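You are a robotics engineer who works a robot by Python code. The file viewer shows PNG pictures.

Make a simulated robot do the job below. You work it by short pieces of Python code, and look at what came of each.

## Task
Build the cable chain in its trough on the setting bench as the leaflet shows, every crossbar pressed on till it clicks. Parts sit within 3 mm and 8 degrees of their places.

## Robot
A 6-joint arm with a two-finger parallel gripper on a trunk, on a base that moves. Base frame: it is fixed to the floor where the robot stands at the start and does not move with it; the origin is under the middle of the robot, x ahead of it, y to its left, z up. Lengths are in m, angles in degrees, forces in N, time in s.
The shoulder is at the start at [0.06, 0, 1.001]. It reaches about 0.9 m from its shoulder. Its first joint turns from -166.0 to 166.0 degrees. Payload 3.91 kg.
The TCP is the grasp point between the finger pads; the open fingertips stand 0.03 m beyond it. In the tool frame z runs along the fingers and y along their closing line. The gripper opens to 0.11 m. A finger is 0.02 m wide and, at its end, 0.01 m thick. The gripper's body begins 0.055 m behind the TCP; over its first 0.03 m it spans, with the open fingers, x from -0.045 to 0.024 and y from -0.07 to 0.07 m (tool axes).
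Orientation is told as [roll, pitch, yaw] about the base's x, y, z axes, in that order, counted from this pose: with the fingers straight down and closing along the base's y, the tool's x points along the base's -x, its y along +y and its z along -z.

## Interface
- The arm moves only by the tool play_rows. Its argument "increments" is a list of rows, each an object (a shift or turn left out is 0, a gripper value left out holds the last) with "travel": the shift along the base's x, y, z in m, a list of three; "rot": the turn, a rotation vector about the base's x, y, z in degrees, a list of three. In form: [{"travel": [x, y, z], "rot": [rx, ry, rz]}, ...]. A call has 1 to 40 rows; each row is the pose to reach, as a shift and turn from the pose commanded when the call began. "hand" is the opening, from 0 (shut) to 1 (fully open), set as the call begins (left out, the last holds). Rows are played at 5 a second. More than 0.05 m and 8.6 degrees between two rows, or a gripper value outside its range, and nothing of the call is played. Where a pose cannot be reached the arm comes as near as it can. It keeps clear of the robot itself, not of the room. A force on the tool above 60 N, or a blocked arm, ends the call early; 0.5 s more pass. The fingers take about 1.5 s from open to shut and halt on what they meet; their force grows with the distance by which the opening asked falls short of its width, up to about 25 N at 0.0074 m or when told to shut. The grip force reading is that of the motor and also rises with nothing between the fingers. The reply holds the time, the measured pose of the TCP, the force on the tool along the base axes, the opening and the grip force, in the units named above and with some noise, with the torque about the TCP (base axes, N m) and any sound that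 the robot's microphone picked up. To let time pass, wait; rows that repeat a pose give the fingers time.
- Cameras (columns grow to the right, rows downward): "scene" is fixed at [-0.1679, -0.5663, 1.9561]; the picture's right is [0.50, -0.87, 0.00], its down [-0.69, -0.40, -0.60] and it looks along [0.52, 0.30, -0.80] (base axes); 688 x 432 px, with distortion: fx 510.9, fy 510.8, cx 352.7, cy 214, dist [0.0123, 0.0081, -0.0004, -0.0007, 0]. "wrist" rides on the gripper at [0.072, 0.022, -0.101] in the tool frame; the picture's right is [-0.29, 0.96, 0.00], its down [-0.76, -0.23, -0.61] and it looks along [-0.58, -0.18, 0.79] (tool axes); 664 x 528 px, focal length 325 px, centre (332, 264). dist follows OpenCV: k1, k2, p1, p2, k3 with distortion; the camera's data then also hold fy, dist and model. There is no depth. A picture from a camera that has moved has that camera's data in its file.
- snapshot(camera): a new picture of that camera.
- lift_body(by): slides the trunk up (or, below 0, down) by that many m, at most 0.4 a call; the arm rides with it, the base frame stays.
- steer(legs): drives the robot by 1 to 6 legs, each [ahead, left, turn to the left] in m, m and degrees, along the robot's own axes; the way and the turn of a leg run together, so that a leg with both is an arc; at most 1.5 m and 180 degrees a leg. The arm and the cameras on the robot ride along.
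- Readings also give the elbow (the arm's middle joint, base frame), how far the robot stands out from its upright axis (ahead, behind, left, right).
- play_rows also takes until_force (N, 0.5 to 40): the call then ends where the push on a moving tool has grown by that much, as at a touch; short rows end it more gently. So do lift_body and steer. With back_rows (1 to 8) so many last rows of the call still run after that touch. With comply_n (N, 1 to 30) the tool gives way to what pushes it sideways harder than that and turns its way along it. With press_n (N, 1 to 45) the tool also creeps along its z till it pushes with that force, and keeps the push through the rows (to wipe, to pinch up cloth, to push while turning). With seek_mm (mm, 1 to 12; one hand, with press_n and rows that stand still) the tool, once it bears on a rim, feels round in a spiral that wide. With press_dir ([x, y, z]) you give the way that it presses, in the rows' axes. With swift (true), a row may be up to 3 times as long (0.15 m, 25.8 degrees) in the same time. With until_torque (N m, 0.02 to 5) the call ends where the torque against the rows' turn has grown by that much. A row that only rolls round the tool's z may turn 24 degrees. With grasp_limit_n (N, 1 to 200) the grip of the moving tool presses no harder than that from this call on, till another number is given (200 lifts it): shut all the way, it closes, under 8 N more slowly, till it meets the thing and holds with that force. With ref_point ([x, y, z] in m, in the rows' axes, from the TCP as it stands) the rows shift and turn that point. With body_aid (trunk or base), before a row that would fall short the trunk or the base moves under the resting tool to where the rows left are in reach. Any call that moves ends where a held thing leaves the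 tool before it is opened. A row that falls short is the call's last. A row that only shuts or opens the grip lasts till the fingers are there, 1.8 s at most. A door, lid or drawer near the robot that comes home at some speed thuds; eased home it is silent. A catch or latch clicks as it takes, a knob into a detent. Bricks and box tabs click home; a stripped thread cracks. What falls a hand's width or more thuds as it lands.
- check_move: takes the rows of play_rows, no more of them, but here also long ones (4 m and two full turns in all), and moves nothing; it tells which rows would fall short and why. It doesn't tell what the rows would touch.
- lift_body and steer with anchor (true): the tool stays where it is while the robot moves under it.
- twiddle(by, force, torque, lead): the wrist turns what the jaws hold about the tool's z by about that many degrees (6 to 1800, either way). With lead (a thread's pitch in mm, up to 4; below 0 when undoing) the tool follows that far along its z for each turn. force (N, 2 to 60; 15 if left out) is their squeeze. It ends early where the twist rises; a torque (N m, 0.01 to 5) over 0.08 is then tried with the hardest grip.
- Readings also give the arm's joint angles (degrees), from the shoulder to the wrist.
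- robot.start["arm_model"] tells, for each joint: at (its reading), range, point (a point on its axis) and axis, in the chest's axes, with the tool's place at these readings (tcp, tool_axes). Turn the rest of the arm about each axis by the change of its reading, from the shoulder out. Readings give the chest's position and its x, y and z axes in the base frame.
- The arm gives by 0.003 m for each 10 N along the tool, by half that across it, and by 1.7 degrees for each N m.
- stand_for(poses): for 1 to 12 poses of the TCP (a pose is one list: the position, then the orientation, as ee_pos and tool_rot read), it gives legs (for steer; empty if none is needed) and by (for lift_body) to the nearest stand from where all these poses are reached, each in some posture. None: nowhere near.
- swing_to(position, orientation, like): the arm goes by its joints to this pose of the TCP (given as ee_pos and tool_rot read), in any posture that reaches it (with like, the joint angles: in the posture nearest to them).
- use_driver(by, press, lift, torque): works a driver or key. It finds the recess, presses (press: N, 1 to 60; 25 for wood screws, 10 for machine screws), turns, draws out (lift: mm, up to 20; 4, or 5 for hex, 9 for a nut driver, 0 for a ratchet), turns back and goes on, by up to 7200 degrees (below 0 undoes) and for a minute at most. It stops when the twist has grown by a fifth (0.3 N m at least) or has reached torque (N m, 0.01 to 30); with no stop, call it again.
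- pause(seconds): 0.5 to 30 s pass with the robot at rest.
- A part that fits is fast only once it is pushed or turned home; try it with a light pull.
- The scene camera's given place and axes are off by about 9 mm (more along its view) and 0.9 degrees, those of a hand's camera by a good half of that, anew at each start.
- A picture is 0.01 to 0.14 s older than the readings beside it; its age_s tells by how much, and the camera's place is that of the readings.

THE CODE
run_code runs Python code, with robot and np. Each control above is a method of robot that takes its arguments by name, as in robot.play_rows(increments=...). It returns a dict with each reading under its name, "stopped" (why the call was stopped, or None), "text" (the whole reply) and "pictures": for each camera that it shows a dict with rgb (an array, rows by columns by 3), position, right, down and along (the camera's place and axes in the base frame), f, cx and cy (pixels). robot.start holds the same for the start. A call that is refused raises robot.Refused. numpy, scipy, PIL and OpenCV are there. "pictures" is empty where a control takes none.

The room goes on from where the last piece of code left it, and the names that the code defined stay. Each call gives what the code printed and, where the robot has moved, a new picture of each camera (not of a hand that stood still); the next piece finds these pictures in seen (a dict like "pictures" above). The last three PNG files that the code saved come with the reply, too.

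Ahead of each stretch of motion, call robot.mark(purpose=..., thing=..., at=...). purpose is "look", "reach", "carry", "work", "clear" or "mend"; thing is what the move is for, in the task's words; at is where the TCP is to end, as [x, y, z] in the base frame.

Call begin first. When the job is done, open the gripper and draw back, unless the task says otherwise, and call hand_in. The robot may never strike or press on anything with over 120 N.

Request:
begin()

```text
The code runs in /workdir/runs/start0.
time_s: 0.0
ee_pos: [-0.087, -0.3801, 1.1145]
tool_rot: [0.0, 0.0, -0.1]
force: [-0.4, 0.3, 0.0]
moment: [-0.01, 0.02, 0.04]
finger_gap: 0.1101
grip_force: 0.1
joint angles: [111.1, 16.0, 0.0, 75.7, 0.0, 88.3, -110.9]
elbow: [0.0339, -0.0675, 1.3573]
trunk travel left (down, up): [-0.441, 0.149]
robot x, y, heading: [0.0017, -0.001, -0.1]
stands out: [0.296, 0.296, 0.296, 0.45]
chest position: [-0.0002, -0.0003, 1.0004]
chest axes: [[1.0, 0.0, 0.0006], [0.0, 1.0, 0.0003], [-0.0006, -0.0003, 1.0]]
at 0 s; pictures: scene, wrist
```

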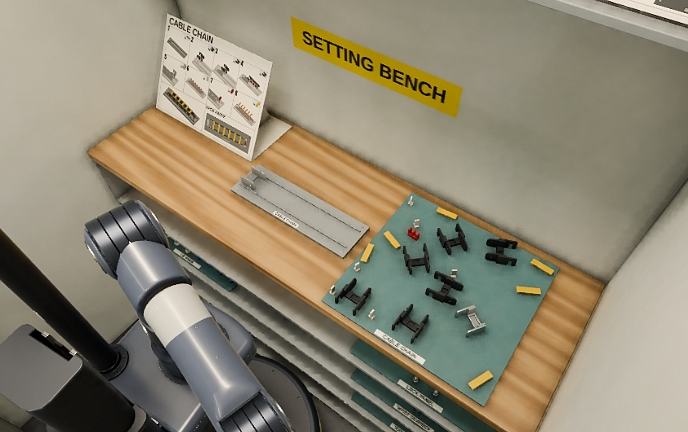

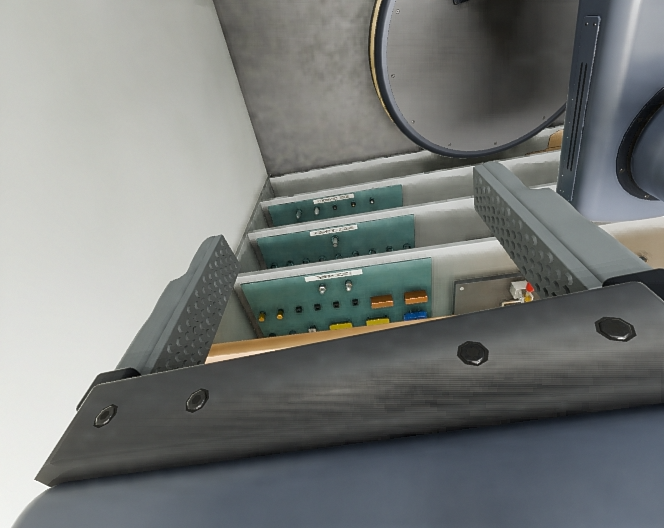

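```python
import cv2, json
from PIL import Image
print(robot.start.keys())
print(robot.start['arm_model'])
s=robot.start['pictures']['scene']
print({k:v for k,v in s.items() if k!='rgb'})
print({k:v for k,v in robot.start['pictures']['wrist'].items() if k!='rgb'})
def crop(img,box,sc,name):
    im=Image.fromarray(img).crop(box); im=im.resize((int(im.width*sc),int(im.height*sc)),Image.LANCZOS); im.save(name)
ims=[robot.snapshot(camera='scene')['pictures']['scene']['rgb'].astype(float) for i in range(10)]
avg=np.mean(ims,0).astype(np.uint8)
crop(avg,(140,0,300,170),7,'a.png')
crop(avg,(310,180,580,420),5,'b.png')
crop(avg,(220,150,380,270),7,'c.png')
```

```text
dict_keys(['stopped', 'text', 'time_s', 'ee_pos', 'tool_rot', 'force', 'moment', 'finger_gap', 'grip_force', 'joint angles', 'elbow', 'trunk travel left (down, up)', 'robot x, y, heading', 'stands out', 'chest position', 'chest axes', 'pictures', 'arm_model'])
{'at': [111.07, 15.97, 0.0, 75.68, -0.01, 88.32, -110.94], 'range': [[-164.0, 164.0], [-84.0, 118.0], [0.0, 0.0], [2.0, 152.0], [-164.0, 164.0], [-115.0, 115.0], [-172.0, 172.0]], 'point': [[0.0605, 0.0002, -0.1655], [0.0606, 0.0003, 0.0001], [0.0498, -0.0277, 0.1051], [0.0351, -0.0661, 0.3584], [-0.0032, -0.1656, 0.3253], [-0.0853, -0.3787, 0.3189], [-0.0854, -0.3788, 0.2489]], 'axis': [[-0.0006, -0.0003, -1.0], [0.9331, -0.3595, -0.0004], [0.0, 0.0, 0.0], [0.9331, -0.3595, -0.0004], [-0.3594, -0.9328, -0.0283], [0.9331, -0.3595, -0.0005], [-0.0009, -0.0009, -1.0]], 'slides': [False, False, False, False, False, False, False], 'tcp': [-0.0855, -0.3789, 0.1139], 'tool_axes': [[-1.0, 0.0022, 0.0009], [0.0022, 1.0, -0.0009], [-0.0009, -0.0009, -1.0]]}
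{'position': array([-0.1679, -0.5663,  1.9561]), 'right': array([ 0.4981, -0.8671,  0.    ]), 'down': array([-0.694 , -0.3987, -0.5995]), 'along': array([ 0.5199,  0.2986, -0.8003]), 'f': 510.9, 'cx': 352.7, 'cy': 214.0, 'fy': 510.8, 'dist': array([ 0.0123,  0.0081, -0.0004, -0.0007,  0.    ]), 'model': 'radial', 'age_s': 0.096}
{'position': array([-0.159 , -0.3568,  1.2132]), 'right': array([ 0.291 ,  0.9567, -0.001 ]), 'down': array([ 0.7588, -0.2302,  0.6092]), 'along': array([ 0.5826, -0.1781, -0.7929]), 'f': 324.9, 'cx': 332.0, 'cy': 264.0, 'age_s': 0.065}
at 0 s; pictures: a.png, b.png, c.png
```

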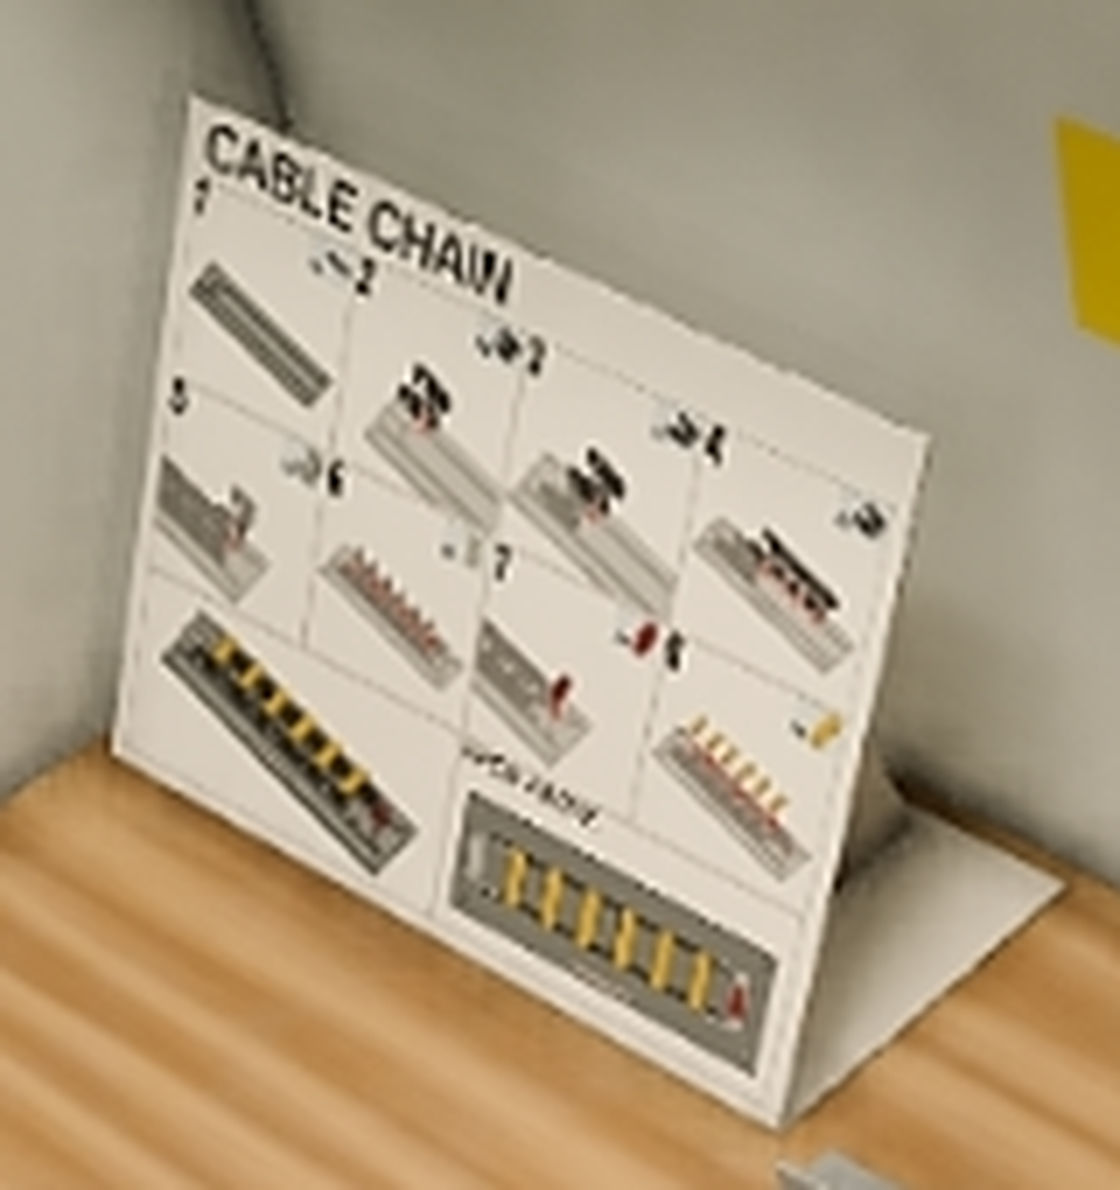

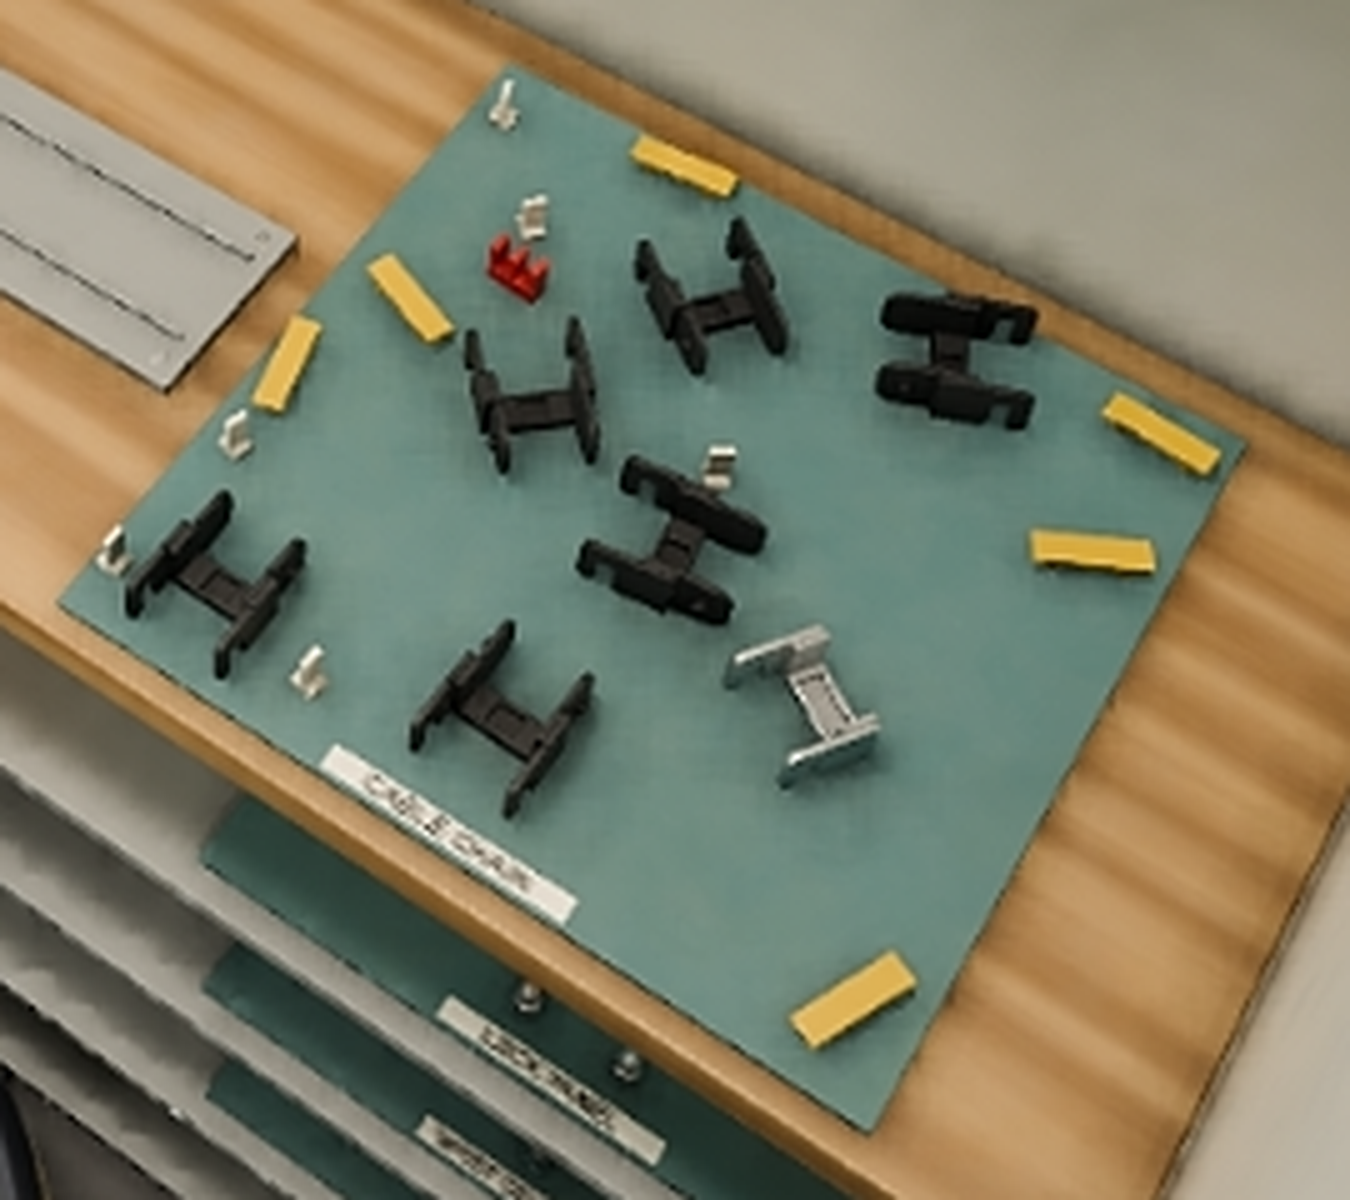

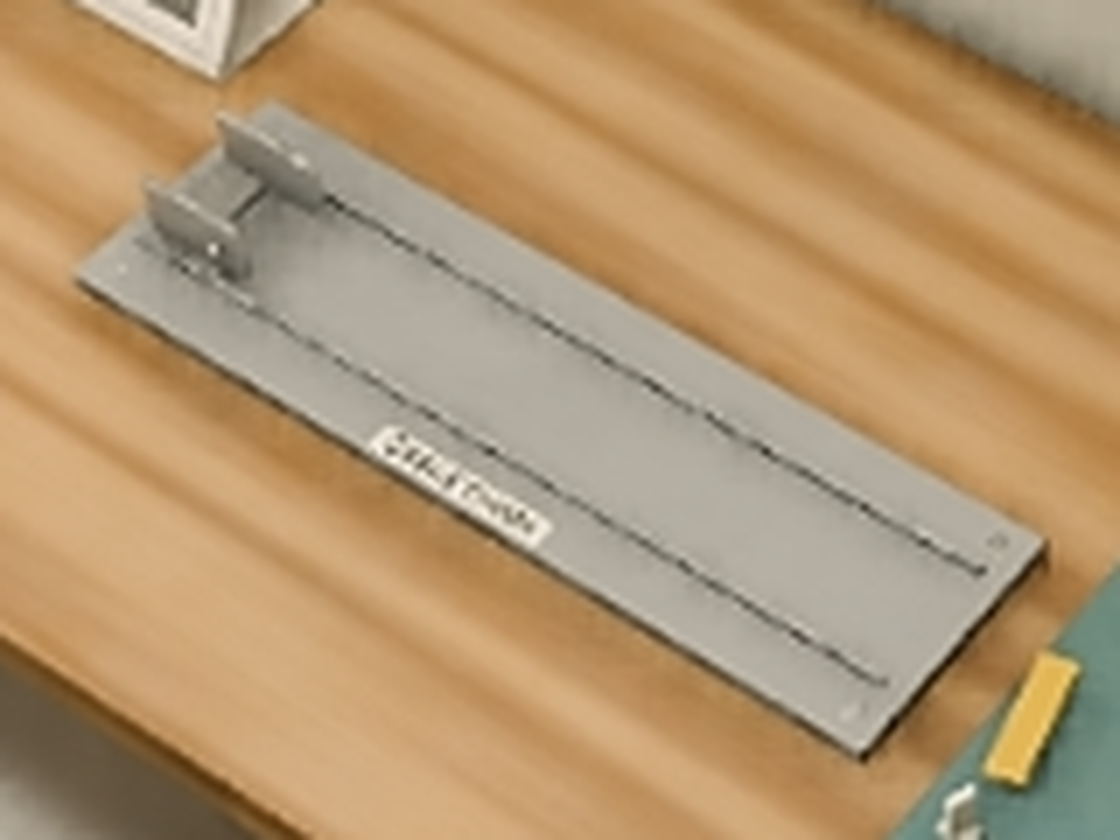

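```python
from scipy.spatial.transform import Rotation as Rot
def ray(c,u,v):
    x=(u-c['cx'])/c['f']; y=(v-c['cy'])/c.get('fy',c['f'])
    if 'dist' in c:
        K=np.array([[c['f'],0,c['cx']],[0,c.get('fy',c['f']),c['cy']],[0,0,1]])
        x,y=cv2.undistortPoints(np.array([[[u,v]]],float),K,np.array(c['dist'])).ravel()
    d=np.array(c['along'])+x*np.array(c['right'])+y*np.array(c['down'])
    return d/np.linalg.norm(d)
def onz(c,u,v,z):
    d=ray(c,u,v); p=np.array(c['position']); return p+d*(z-p[2])/d[2]
def tri(obs):
    A=np.zeros((3,3)); b=np.zeros(3)
    for c,u,v in obs:
        d=ray(c,u,v); M=np.eye(3)-np.outer(d,d); A+=M; b+=M@c['position']
    p=np.linalg.solve(A,b)
    return p,[np.linalg.norm(np.cross(p-c['position'],ray(c,u,v))) for c,u,v in obs]
S=s; W0=robot.start['pictures']['wrist']; Savg=avg
crop(W0['rgb'],(180,150,560,380),3,'a.png')
crop(avg,(330,330,560,432),5,'b.png')
print(tri([(S,310+528/5,180+995/5),(W0,349,286)]),tri([(S,310+628/5,180+1066/5),(W0,322,288)]))
# bench front edge in the wrist picture
for z in [0.7,0.75,0.8,0.85,0.9]:
    print(z,onz(W0,210,344,z),onz(W0,420,319,z),onz(S,87,151,z),onz(S,322,301,z),onz(S,510,429,z),onz(S,605,283,z))
```

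```text
(array([ 0.30170842, -0.47216578,  0.66972064]), [np.float64(0.013864121240906553), np.float64(0.01386412124090655)]) (array([ 0.29848577, -0.53251678,  0.65941465]), [np.float64(0.012443820894165432), np.float64(0.012443820894165198)])
0.7 [ 0.36829521 -0.83126298  0.7       ] [ 0.42844283 -0.32552226  0.7       ] [0.43237625 0.80948691 0.7       ] [ 0.34967097 -0.17267694  0.7       ] [ 0.28778018 -0.72753672  0.7       ] [ 0.78967423 -0.82609664  0.7       ]
0.75 [ 0.31692194 -0.78503705  0.75      ] [ 0.37120951 -0.32856959  0.75      ] [0.40848181 0.75472268 0.75      ] [ 0.32906868 -0.1883454   0.75      ] [ 0.26964149 -0.72111858  0.75      ] [ 0.75155727 -0.81575524  0.75      ]
0.8 [ 0.26554867 -0.73881112  0.8       ] [ 0.31397619 -0.33161691  0.8       ] [0.38458736 0.69995845 0.8       ] [ 0.30846638 -0.20401386  0.8       ] [ 0.2515028  -0.71470043  0.8       ] [ 0.71344031 -0.80541384  0.8       ]
0.85 [ 0.21417541 -0.69258518  0.85      ] [ 0.25674286 -0.33466424  0.85      ] [0.36069292 0.64519423 0.85      ] [ 0.28786408 -0.21968232  0.85      ] [ 0.23336411 -0.70828228  0.85      ] [ 0.67532335 -0.79507244  0.85      ]
0.9 [ 0.16280214 -0.64635925  0.9       ] [ 0.19950954 -0.33771156  0.9       ] [0.33679847 0.59043    0.9       ] [ 0.26726178 -0.23535078  0.9       ] [ 0.21522542 -0.70186413  0.9       ] [ 0.6372064  -0.78473104  0.9       ]
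at 0 s; pictures: a.png, b.png
```

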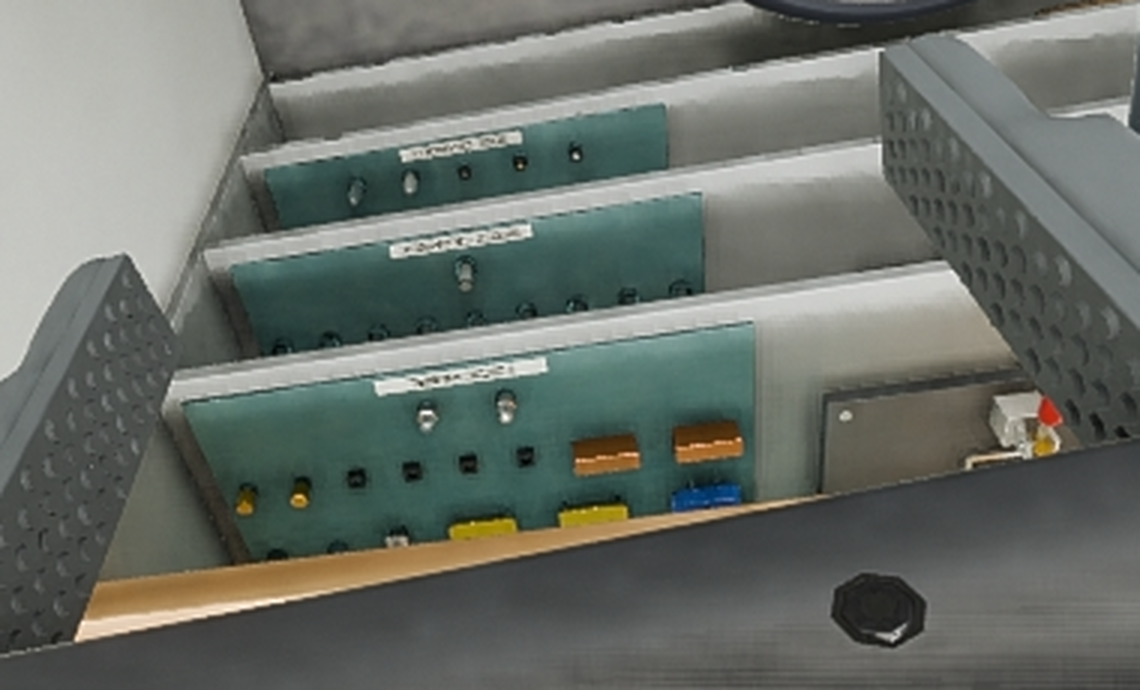

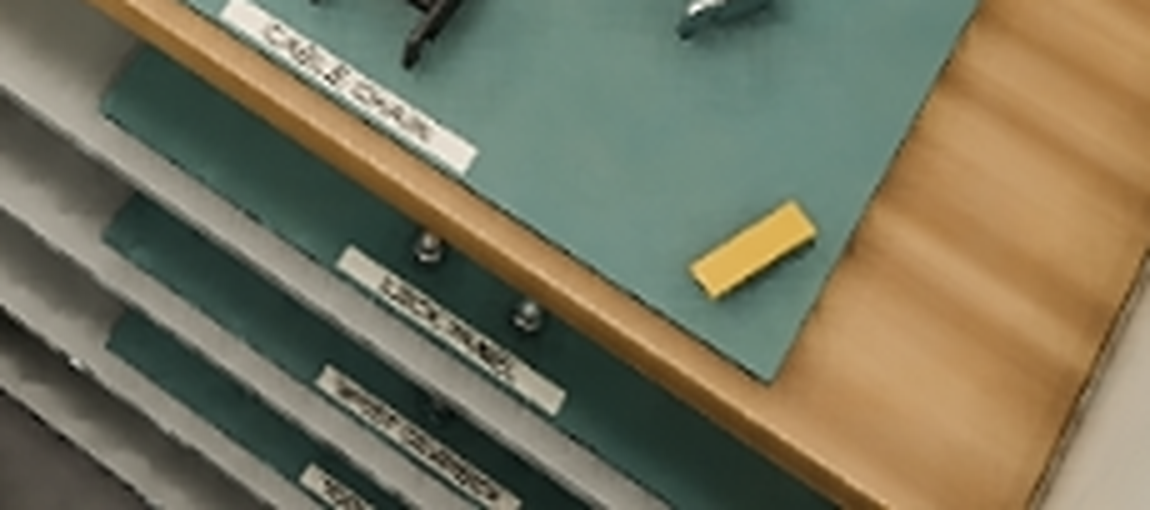

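```python
def proj(c,P):
    P=np.asarray(P,float); D=P-np.array(c['position'])
    z=D@np.array(c['along']); x=D@np.array(c['right'])/z; y=D@np.array(c['down'])/z
    if 'dist' in c:
        k1,k2,p1,p2,k3=c['dist']; r2=x*x+y*y; k=1+k1*r2+k2*r2**2+k3*r2**3
        x,y=x*k+2*p1*x*y+p2*(r2+2*x*x), y*k+p1*(r2+2*y*y)+2*p2*x*y
    return np.stack([c['cx']+c['f']*x,c['cy']+c.get('fy',c['f'])*y],-1)
def topview(c,img,z,xr,yr,res,grid=0.05):
    xs=np.arange(xr[1],xr[0],-res); ys=np.arange(yr[1],yr[0],-res)
    X,Y=np.meshgrid(xs,ys,indexing='ij')
    uv=proj(c,np.stack([X,Y,np.full_like(X,z)],-1)).astype(np.float32)
    o=cv2.remap(img,uv[...,0],uv[...,1],cv2.INTER_CUBIC).copy()
    if grid:
        for x in np.arange(np.ceil(xr[0]/grid)*grid,xr[1],grid):
            r=int(round((xr[1]-x)/res)); cv2.line(o,(0,r),(12,r),(255,0,0),1); cv2.putText(o,'%.2f'%x,(14,r+4),0,0.4,(255,0,0),1)
        for y in np.arange(np.ceil(yr[0]/grid)*grid,yr[1],grid):
            r=int(round((yr[1]-y)/res)); cv2.line(o,(r,0),(r,12),(255,0,0),1); cv2.putText(o,'%.2f'%y,(r-16,24),0,0.4,(255,0,0),1)
    return o
Image.fromarray(topview(S,Savg,0.82,(0.2,0.9),(-0.85,0.8),0.001,0.1)).save('a.png')
bl=onz(S,156,107,0.82); br=onz(S,251.5,161,0.82); print(bl,br,np.linalg.norm(bl-br))
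for z in [0.95,1.0,1.02,1.05,1.08]:
    a=onz(S,167.3,13.7,z); b=onz(S,272.7,62.5,z); print(z,a,b,np.linalg.norm(a-b))
```

```text
[0.62912592 0.63582203 0.82      ] [0.59128615 0.22089973 0.82      ] 0.4166441691574176
0.95 [0.91708684 0.796161   0.95      ] [0.87799907 0.32542079 0.95      ] 0.4723602441504248
1.0 [0.86316641 0.72845098 1.        ] [0.82602118 0.28110507 1.        ] 0.4488854283194723
1.02 [0.84159824 0.70136697 1.02      ] [0.80523003 0.26337879 1.02      ] 0.4394955019870912
1.05 [0.80924599 0.66074096 1.05      ] [0.77404329 0.23678936 1.05      ] 0.42541061248851997
1.08 [0.77689373 0.62011495 1.08      ] [0.74285656 0.21019993 1.08      ] 0.4113257229899483
at 0 s; pictures: a.png
```

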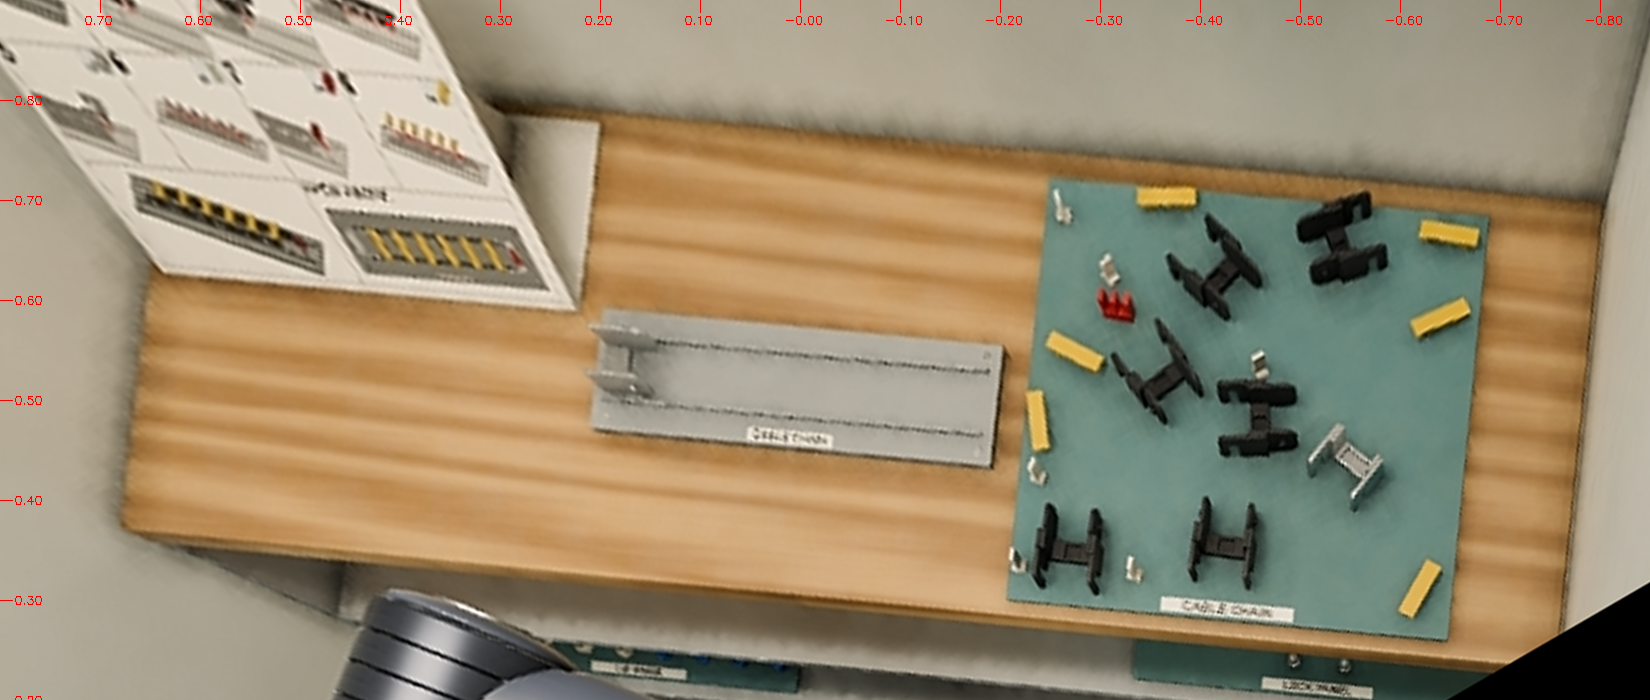

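```python
import pickle,os,time
from scipy.interpolate import CubicSpline, PchipInterpolator
from scipy.optimize import least_squares
R0=np.diag([-1.,1,-1])
def RM(rpy): return Rot.from_euler('xyz',rpy,degrees=True).as_matrix()@R0
def RPY(R): return Rot.from_matrix(R@R0).as_euler('xyz',degrees=True)
def rv(v): return Rot.from_rotvec(np.radians(v)).as_matrix()
def torv(R): return np.degrees(Rot.from_matrix(R).as_rotvec())
def Rz(a): return rv([0,0,a])
class St: pass
st=St(); st.p=np.array(robot.start['ee_pos']); st.R=RM(robot.start['tool_rot']); st.last=robot.start; st.hand=1.0
AM=robot.start['arm_model']
def fk(q):
    R=np.eye(3); t=np.zeros(3); pts=[]
    for i in range(7):
        a=np.array(AM['axis'][i]); p=np.array(AM['point'][i]); pts.append(R@p+t)
        if np.linalg.norm(a)<0.5: continue
        Ri=rv(a/np.linalg.norm(a)*(q[i]-AM['at'][i])); t=t+R@(p-Ri@p); R=R@Ri
    return R@np.array(AM['tcp'])+t, R@np.array(AM['tool_axes']).T, pts
def mkrows(wps,step=0.04,astep=7.0,ease=True,p0=None,Rs=None,blend=0.03):
    # wps: list of (pos, R or rpy); corners are rounded, ends eased
    P=[st.p if p0 is None else np.array(p0)]; Rr=[st.R if Rs is None else Rs]
    for p,r in wps:
        P.append(np.array(p,float)); r=np.array(r,float); Rr.append(r if r.ndim==2 else RM(r))
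    # dense polyline in 'row cost' parameter
    DP=[P[0]]; DR=[Rr[0]]; C=[0.]
    for i in range(1,len(P)):
        w=torv(Rr[i]@Rr[i-1].T); c=max(np.linalg.norm(P[i]-P[i-1])/step,np.linalg.norm(w)/astep,1e-3)
        n=int(np.ceil(c*20))
        for k in range(1,n+1):
            DP.append(P[i-1]+(P[i]-P[i-1])*k/n); DR.append(rv(w*k/n)@Rr[i-1]); C.append(C[-1]+c/n)
    DP=np.array(DP); C=np.array(C); T=C[-1]
    Q=Rot.from_matrix(np.array(DR)).as_quat()
    for k in range(1,len(Q)):
        if Q[k]@Q[k-1]<0: Q[k]=-Q[k]
    X=np.hstack([DP,Q])
    def at(s): return np.array([np.interp(s,C,X[:,j]) for j in range(7)]).T
    n=max(1,int(np.ceil(T+(1.5 if ease and T>1.5 else 0))))
    if ease and n>=4:
        w=np.ones(n); w[0]=0.55; w[-1]=0.35; w[-2]=0.75
    else: w=np.ones(n)
    ss=np.cumsum(w)/w.sum()*T
    out=[]
    for s_ in ss:
        h=min(blend/step,s_,T-s_)
        x=at(np.linspace(s_-h,s_+h,9)).mean(0) if h>1e-6 else at(np.array([s_]))[0]
        out.append((x[:3],Rot.from_quat(x[3:]/np.linalg.norm(x[3:])).as_matrix()))
    rows=[{'travel':[float(v) for v in p-P[0]],'rot':[float(v) for v in torv(R@Rr[0].T)]} for p,R in out]
    return rows,out
LOG=[]
def show(r):
    print('t',r['time_s'],'pos',r['ee_pos'],'rot',r['tool_rot'],'F',r['force'],'M',r['moment'],'gap',r['finger_gap'],'grip',r['grip_force'],'stop',r['stopped'],'q',r['joint angles'])
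    known=('time_s','ee_pos','tool_rot','force:','moment','finger_gap','grip_force','joint angles','elbow','trunk travel','robot x','stands out','chest','at ')
    for l in r['text'].split('\n'):
        if l.strip() and not l.startswith(known): print('   >>',l)
def go(wps,hand=None,hold=0,quiet=False,step=0.04,astep=7.0,ease=True,blend=0.03,**kw):
    rows,out=mkrows(wps,step,astep,ease,blend=blend)
    rows=rows+[rows[-1]]*hold
    assert len(rows)<=40,len(rows)
    if hand is not None: kw['hand']=float(hand); st.hand=hand
    r=robot.play_rows(increments=rows,**kw); st.last=r; LOG.append({k:v for k,v in r.items() if k!='pictures'})
    if r['stopped'] or 'press_n' in kw or 'comply_n' in kw:
        st.p=np.array(r['ee_pos']); st.R=RM(r['tool_rot'])
    else: st.p,st.R=out[-1]
    if not quiet: show(r)
    return r
def chk(wps,**kw):
    rows,out=mkrows(wps,**kw); print(len(rows),robot.check_move(increments=rows)['text'])
V={}
def snap(name,n=6,cam='wrist'):
    rs=[robot.snapshot(camera=cam) for i in range(n)]
    c=dict(rs[-1]['pictures'][cam]); c['rgb']=np.mean([r['pictures'][cam]['rgb'].astype(float) for r in rs],0).round().astype(np.uint8)
    c['position']=np.mean([r['pictures'][cam]['position'] for r in rs],0)
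    for k in ('right','down','along'):
        v=np.mean([r['pictures'][cam][k] for r in rs],0); c[k]=v/np.linalg.norm(v)
    if 'ee_pos' in rs[-1]:
        c['ee']=np.mean([r['ee_pos'] for r in rs],0); c['R']=Rot.from_matrix([RM(r['tool_rot']) for r in rs]).mean().as_matrix()
    V[name]=c; return c
r=robot.snapshot(camera='wrist'); print(r.keys(), r['text'])
Rt=RM(robot.start['tool_rot']); 
print(Rt.T@(W0['position']-st.p), Rt.T@np.array([W0['right'],W0['down'],W0['along']]).T)
chk([((0.15,-0.42,1.11),(0,0,-8)),((0.40,-0.42,1.06),(0,0,-10))])
print(robot.stand_for(poses=[[0.667,-0.65,0.85,0,0,0],[0.54,0.15,0.85,0,0,0],[0.70,-0.37,0.85,0,0,0]]))
```

```text
dict_keys(['stopped', 'text', 'taken', 'pictures']) taken
[ 0.07204056  0.0231743  -0.0987    ] [[-0.2893298  -0.75920062 -0.58290996]
 [ 0.95720643 -0.22887529 -0.1770829 ]
 [ 0.001      -0.6092      0.7929    ]]
14 every row is in reach
{'stopped': None, 'text': 'legs: None\nby: None', 'legs': None, 'by': None, 'pictures': {}}
at 0 s; pictures: scene, wrist
```

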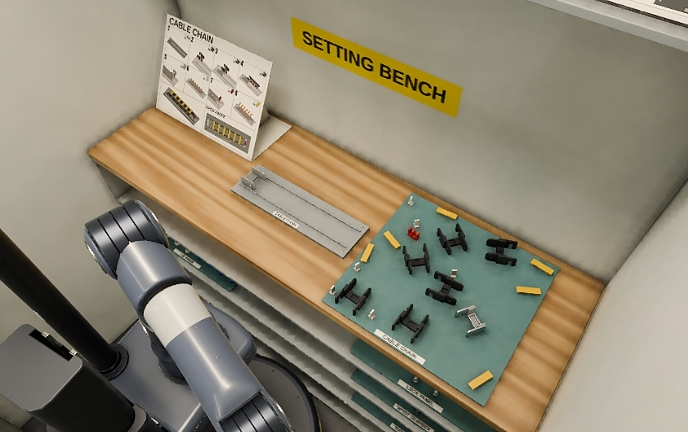

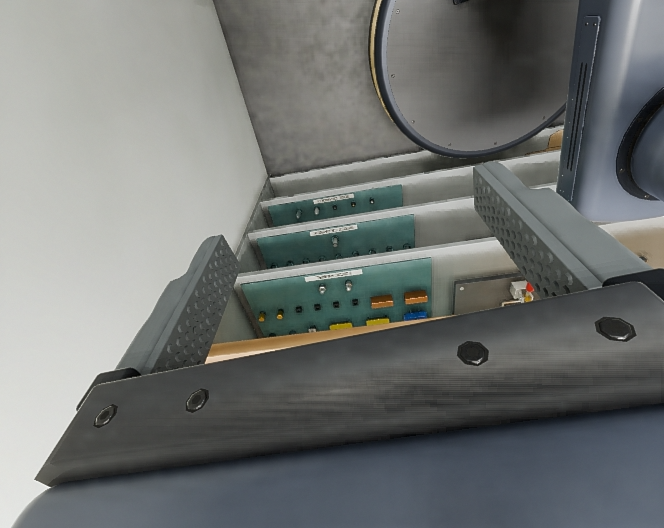

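```python
robot.mark(purpose='look',thing='leaflet, passing over the parts on the mat',at=[0.38,-0.40,1.03])
r=go([((0.15,-0.42,1.11),(0,0,-3)),((0.38,-0.40,1.03),(0,0,5))])
c=snap('mat0'); crop(c['rgb'],(0,0,664,400),2.4,'a.png')
print(c['position'],r['pictures'].keys())
```

```text
t 3.8 pos [0.3824, -0.3977, 1.0304] rot [-0.3, 0.0, 5.0] F [0.5, 0.9, -0.1] M [0.01, -0.04, -0.01] gap 0.1101 grip 0.0 stop None q [51.0, 34.6, 0.0, 64.2, -0.1, 81.0, -55.9]
   >> joints allow a turn about the tool's z of: [220.0, -110.0]
[ 0.3089 -0.3815  1.131 ] dict_keys([])
at 4 s; pictures: scene, wrist, a.png
```

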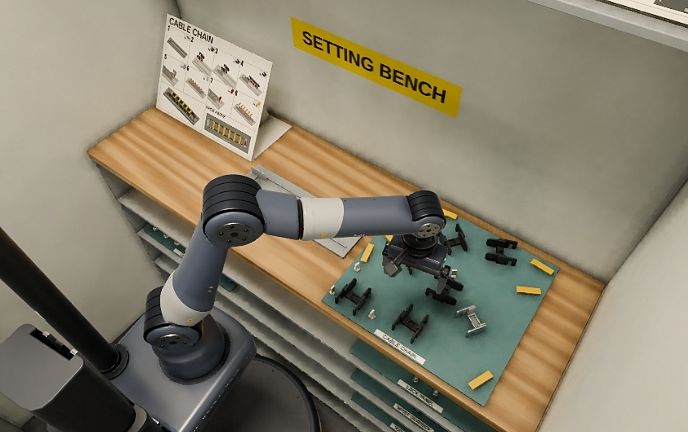

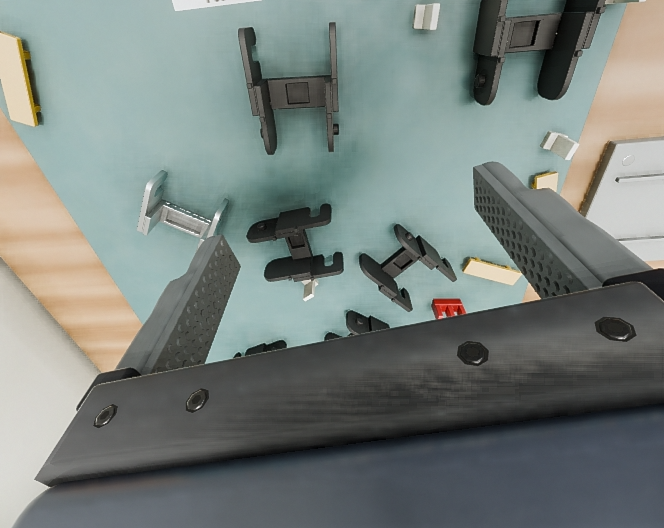

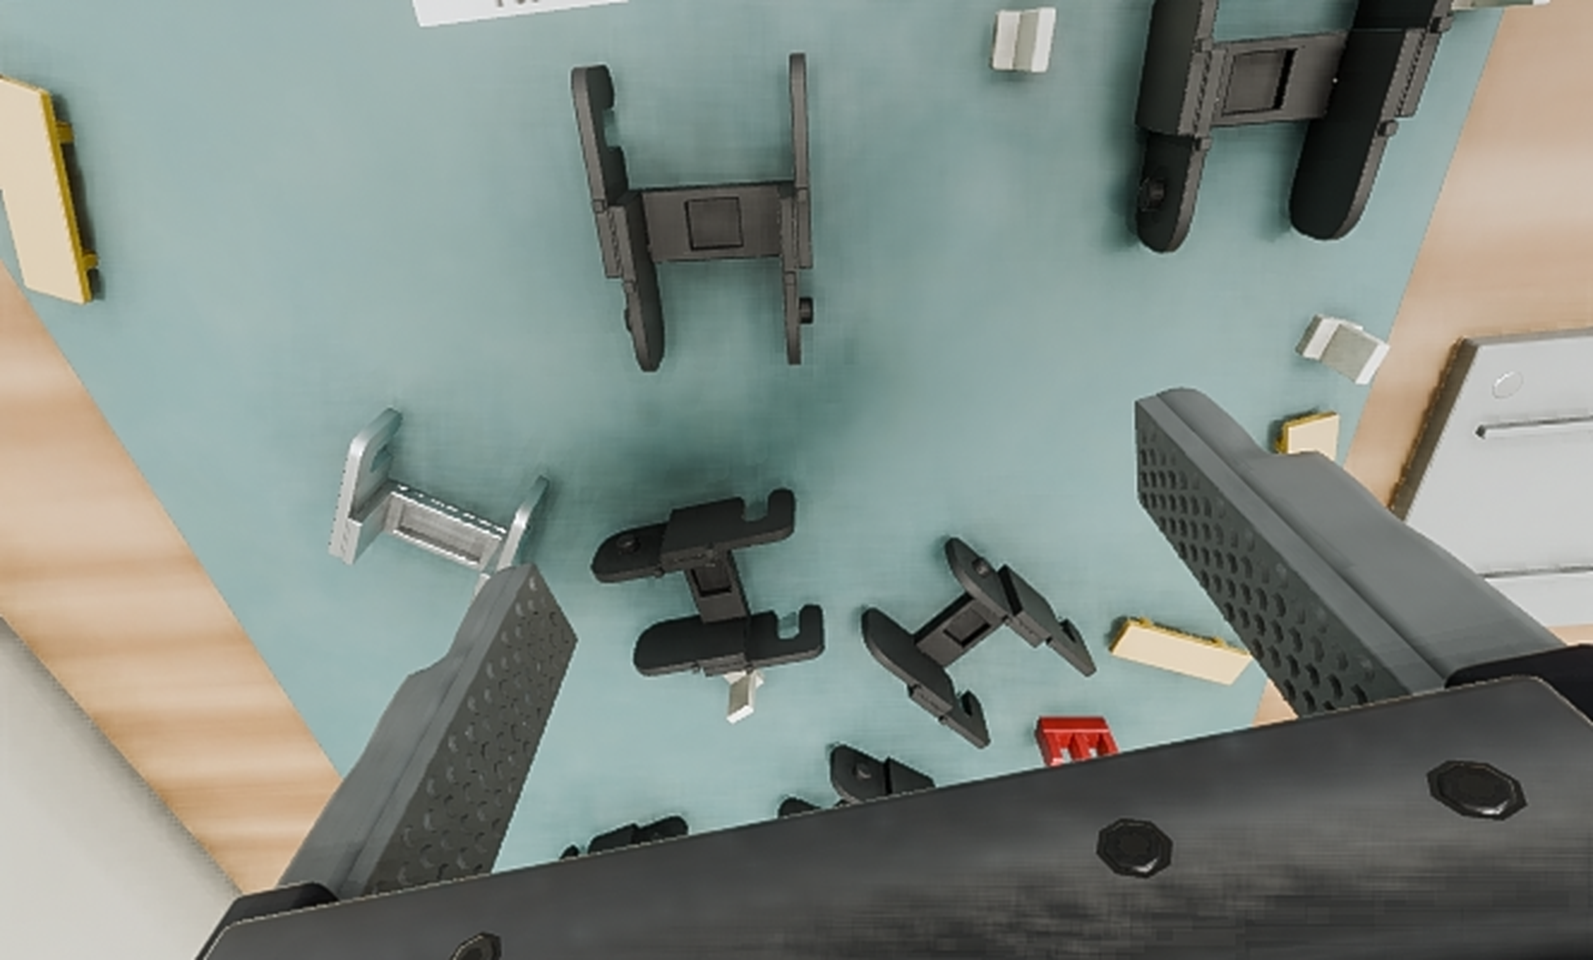

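```python
robot.mark(purpose='look',thing='leaflet, passing over the trough',at=[0.50,0.10,0.97])
r=go([((0.50,-0.24,1.0),(0,0,5))])
c=snap('mat1'); crop(c['rgb'],(0,0,664,400),2.4,'a.png')
r=go([((0.50,0.08,0.97),(0,0,10))])
c=snap('tr0'); crop(c['rgb'],(0,0,664,400),2.4,'b.png')
```

```text
t 5.8 pos [0.4998, -0.2389, 0.9997] rot [-0.4, 0.0, 5.0] F [0.4, 0.3, -0.8] M [0.0, 0.03, 0.0] gap 0.1101 grip 0.1 stop None q [28.4, 34.4, 0.0, 70.0, -0.3, 75.4, -33.3]
   >> joints allow a turn about the tool's z of: [200.0, -130.0]
t 8.7 pos [0.4979, 0.0832, 0.9679] rot [0.1, -0.1, 10.0] F [-0.5, 0.6, 0.8] M [-0.04, 0.02, 0.0] gap 0.1101 grip 0.1 stop None q [-10.5, 28.7, 0.0, 84.5, 0.1, 66.6, 0.5]
   >> joints allow a turn about the tool's z of: [170.0, -170.0]
at 9 s; pictures: scene, wrist, a.png, b.png
```

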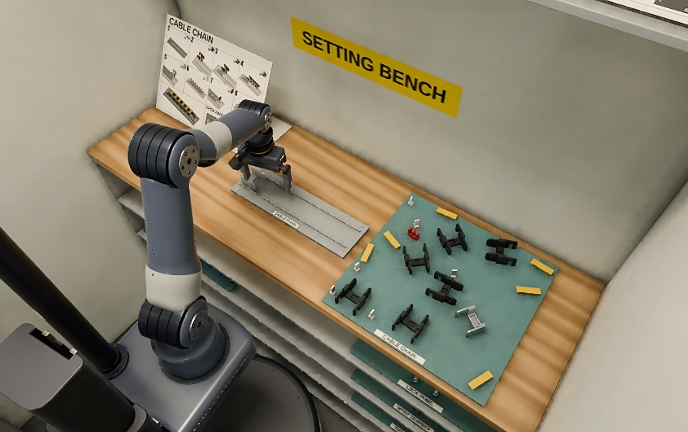

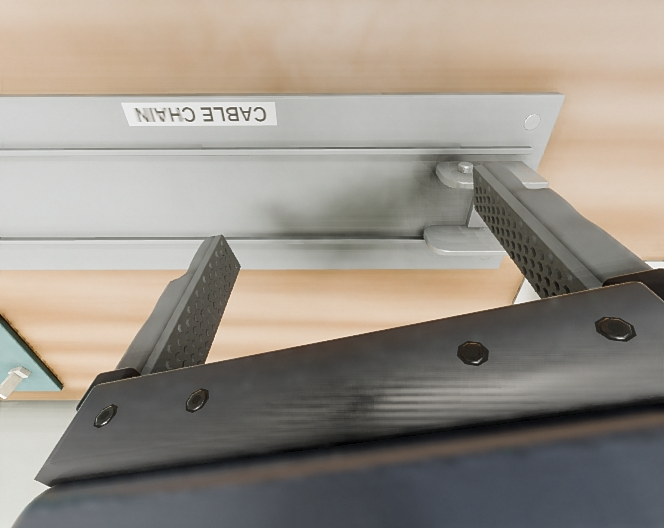

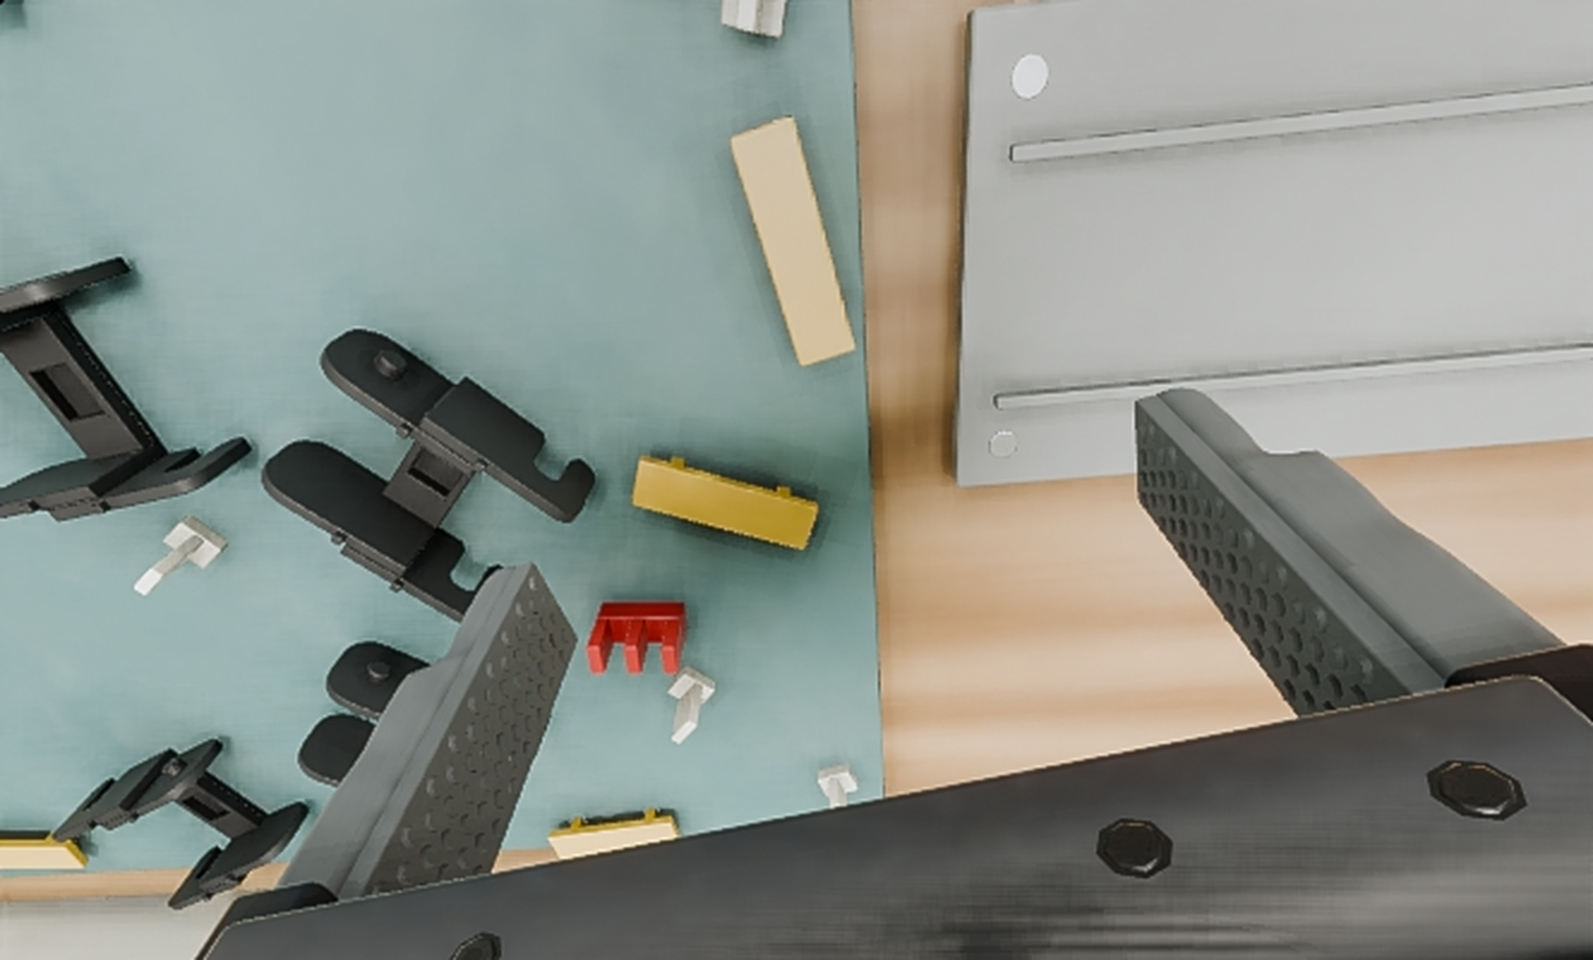

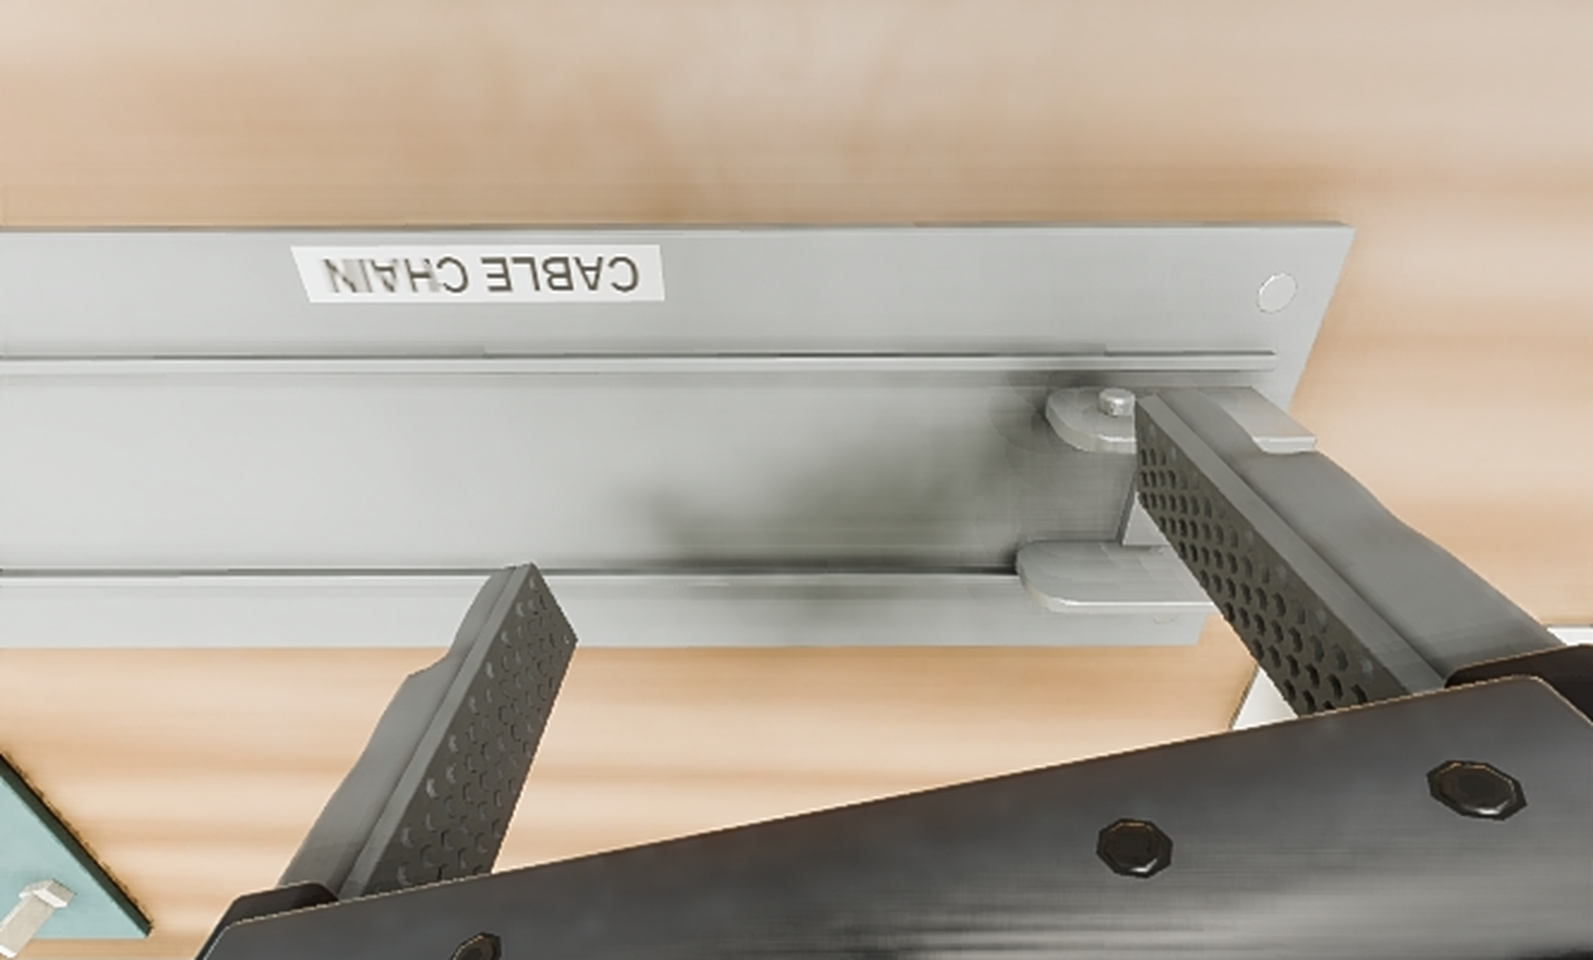

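```python
def P2(u,v,sc=2.4,o=(0,0)): return (o[0]+(u+0.5)/sc-0.5,o[1]+(v+0.5)/sc-0.5)
print(tri([(V['mat0'],*P2(1507,385)),(V['mat1'],*P2(1030,76))]))
print(tri([(V['mat0'],*P2(1482,431)),(V['mat1'],*P2(1015,153))]))
print(tri([(V['tr0'],*P2(1276,293)),(S,*P2(123,269,7,(220,150)))]))
print(tri([(V['mat1'],*P2(1030,76)),(S,*P2(853,713,7,(220,150)))]))
camT=Rt.T@np.array([W0['right'],W0['down'],W0['along']]).T; camP=np.array([0.072,0.022,-0.101])
def simcam(p,R): 
    A=R@camT; return dict(position=p+R@camP,right=A[:,0],down=A[:,1],along=A[:,2],f=324.9,cx=332.,cy=264.)
LB0=np.array([0.629,0.636,0.82]); LB1=np.array([0.591,0.221,0.82]); LT0=np.array([0.787,0.633,1.07]); LT1=np.array([0.753,0.22,1.07])
Lc=(LB0+LB1+LT0+LT1)/4; ex=(LB0-LB1); ex/=np.linalg.norm(ex); ey=(LT0+LT1-LB0-LB1); ey-=ex*(ey@ex); ey/=np.linalg.norm(ey); n=np.cross(ex,ey); n*=-np.sign(n[0]); print(n)
for tilt,d,up in [(0,0.27,-0.11),(10,0.27,-0.08),(20,0.26,-0.03)]:
    A=np.array([ex,ey,-n]).T
    A=rv(-ex*tilt)@A
    R=A@camT.T; pc=Lc+n*d+ey*(-up if tilt==0 else -up-0.0); p=pc-R@camP
    c=simcam(p,R); print(tilt,p.round(3),RPY(R).round(1),proj(c,[LB0,LB1,LT0,LT1]).round(0).tolist(), 'tipdist',[((p+R@[0,y,0.03]-Lc)@n).round(3) for y in(-.065,.065)])
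```

```text
(array([ 0.44443117, -0.17361042,  0.8780576 ]), [np.float64(0.0005004560588331882), np.float64(0.0005004560588332094)])
(array([ 0.45899453, -0.17791964,  0.87959726]), [np.float64(0.0004889881654145648), np.float64(0.0004889881654146801)])
(array([0.53525657, 0.26554893, 0.72935834]), [np.float64(0.010743714074364778), np.float64(0.010743714074364915)])
(array([ 0.4512335 , -0.16702936,  0.81291293]), [np.float64(0.008443465019528874), np.float64(0.008443465019528827)])
[-0.83949991  0.07686987  0.5378949 ]
0 [0.627 0.433 1.114] [ -5.9 -19.1  12.6] [[575.0, -47.0], [74.0, -47.0], [590.0, 309.0], [92.0, 311.0]] tipdist [np.float64(0.109), np.float64(0.132)]
10 [0.621 0.434 1.108] [ -9.4 -28.5  14. ] [[622.0, -126.0], [24.0, -126.0], [583.0, 287.0], [98.0, 289.0]] tipdist [np.float64(0.11), np.float64(0.128)]
20 [0.61  0.435 1.081] [-13.6 -37.9  16.3] [[690.0, -191.0], [-48.0, -190.0], [577.0, 289.0], [104.0, 290.0]] tipdist [np.float64(0.107), np.float64(0.118)]
at 9 s; pictures: none, as the robot has not moved
```

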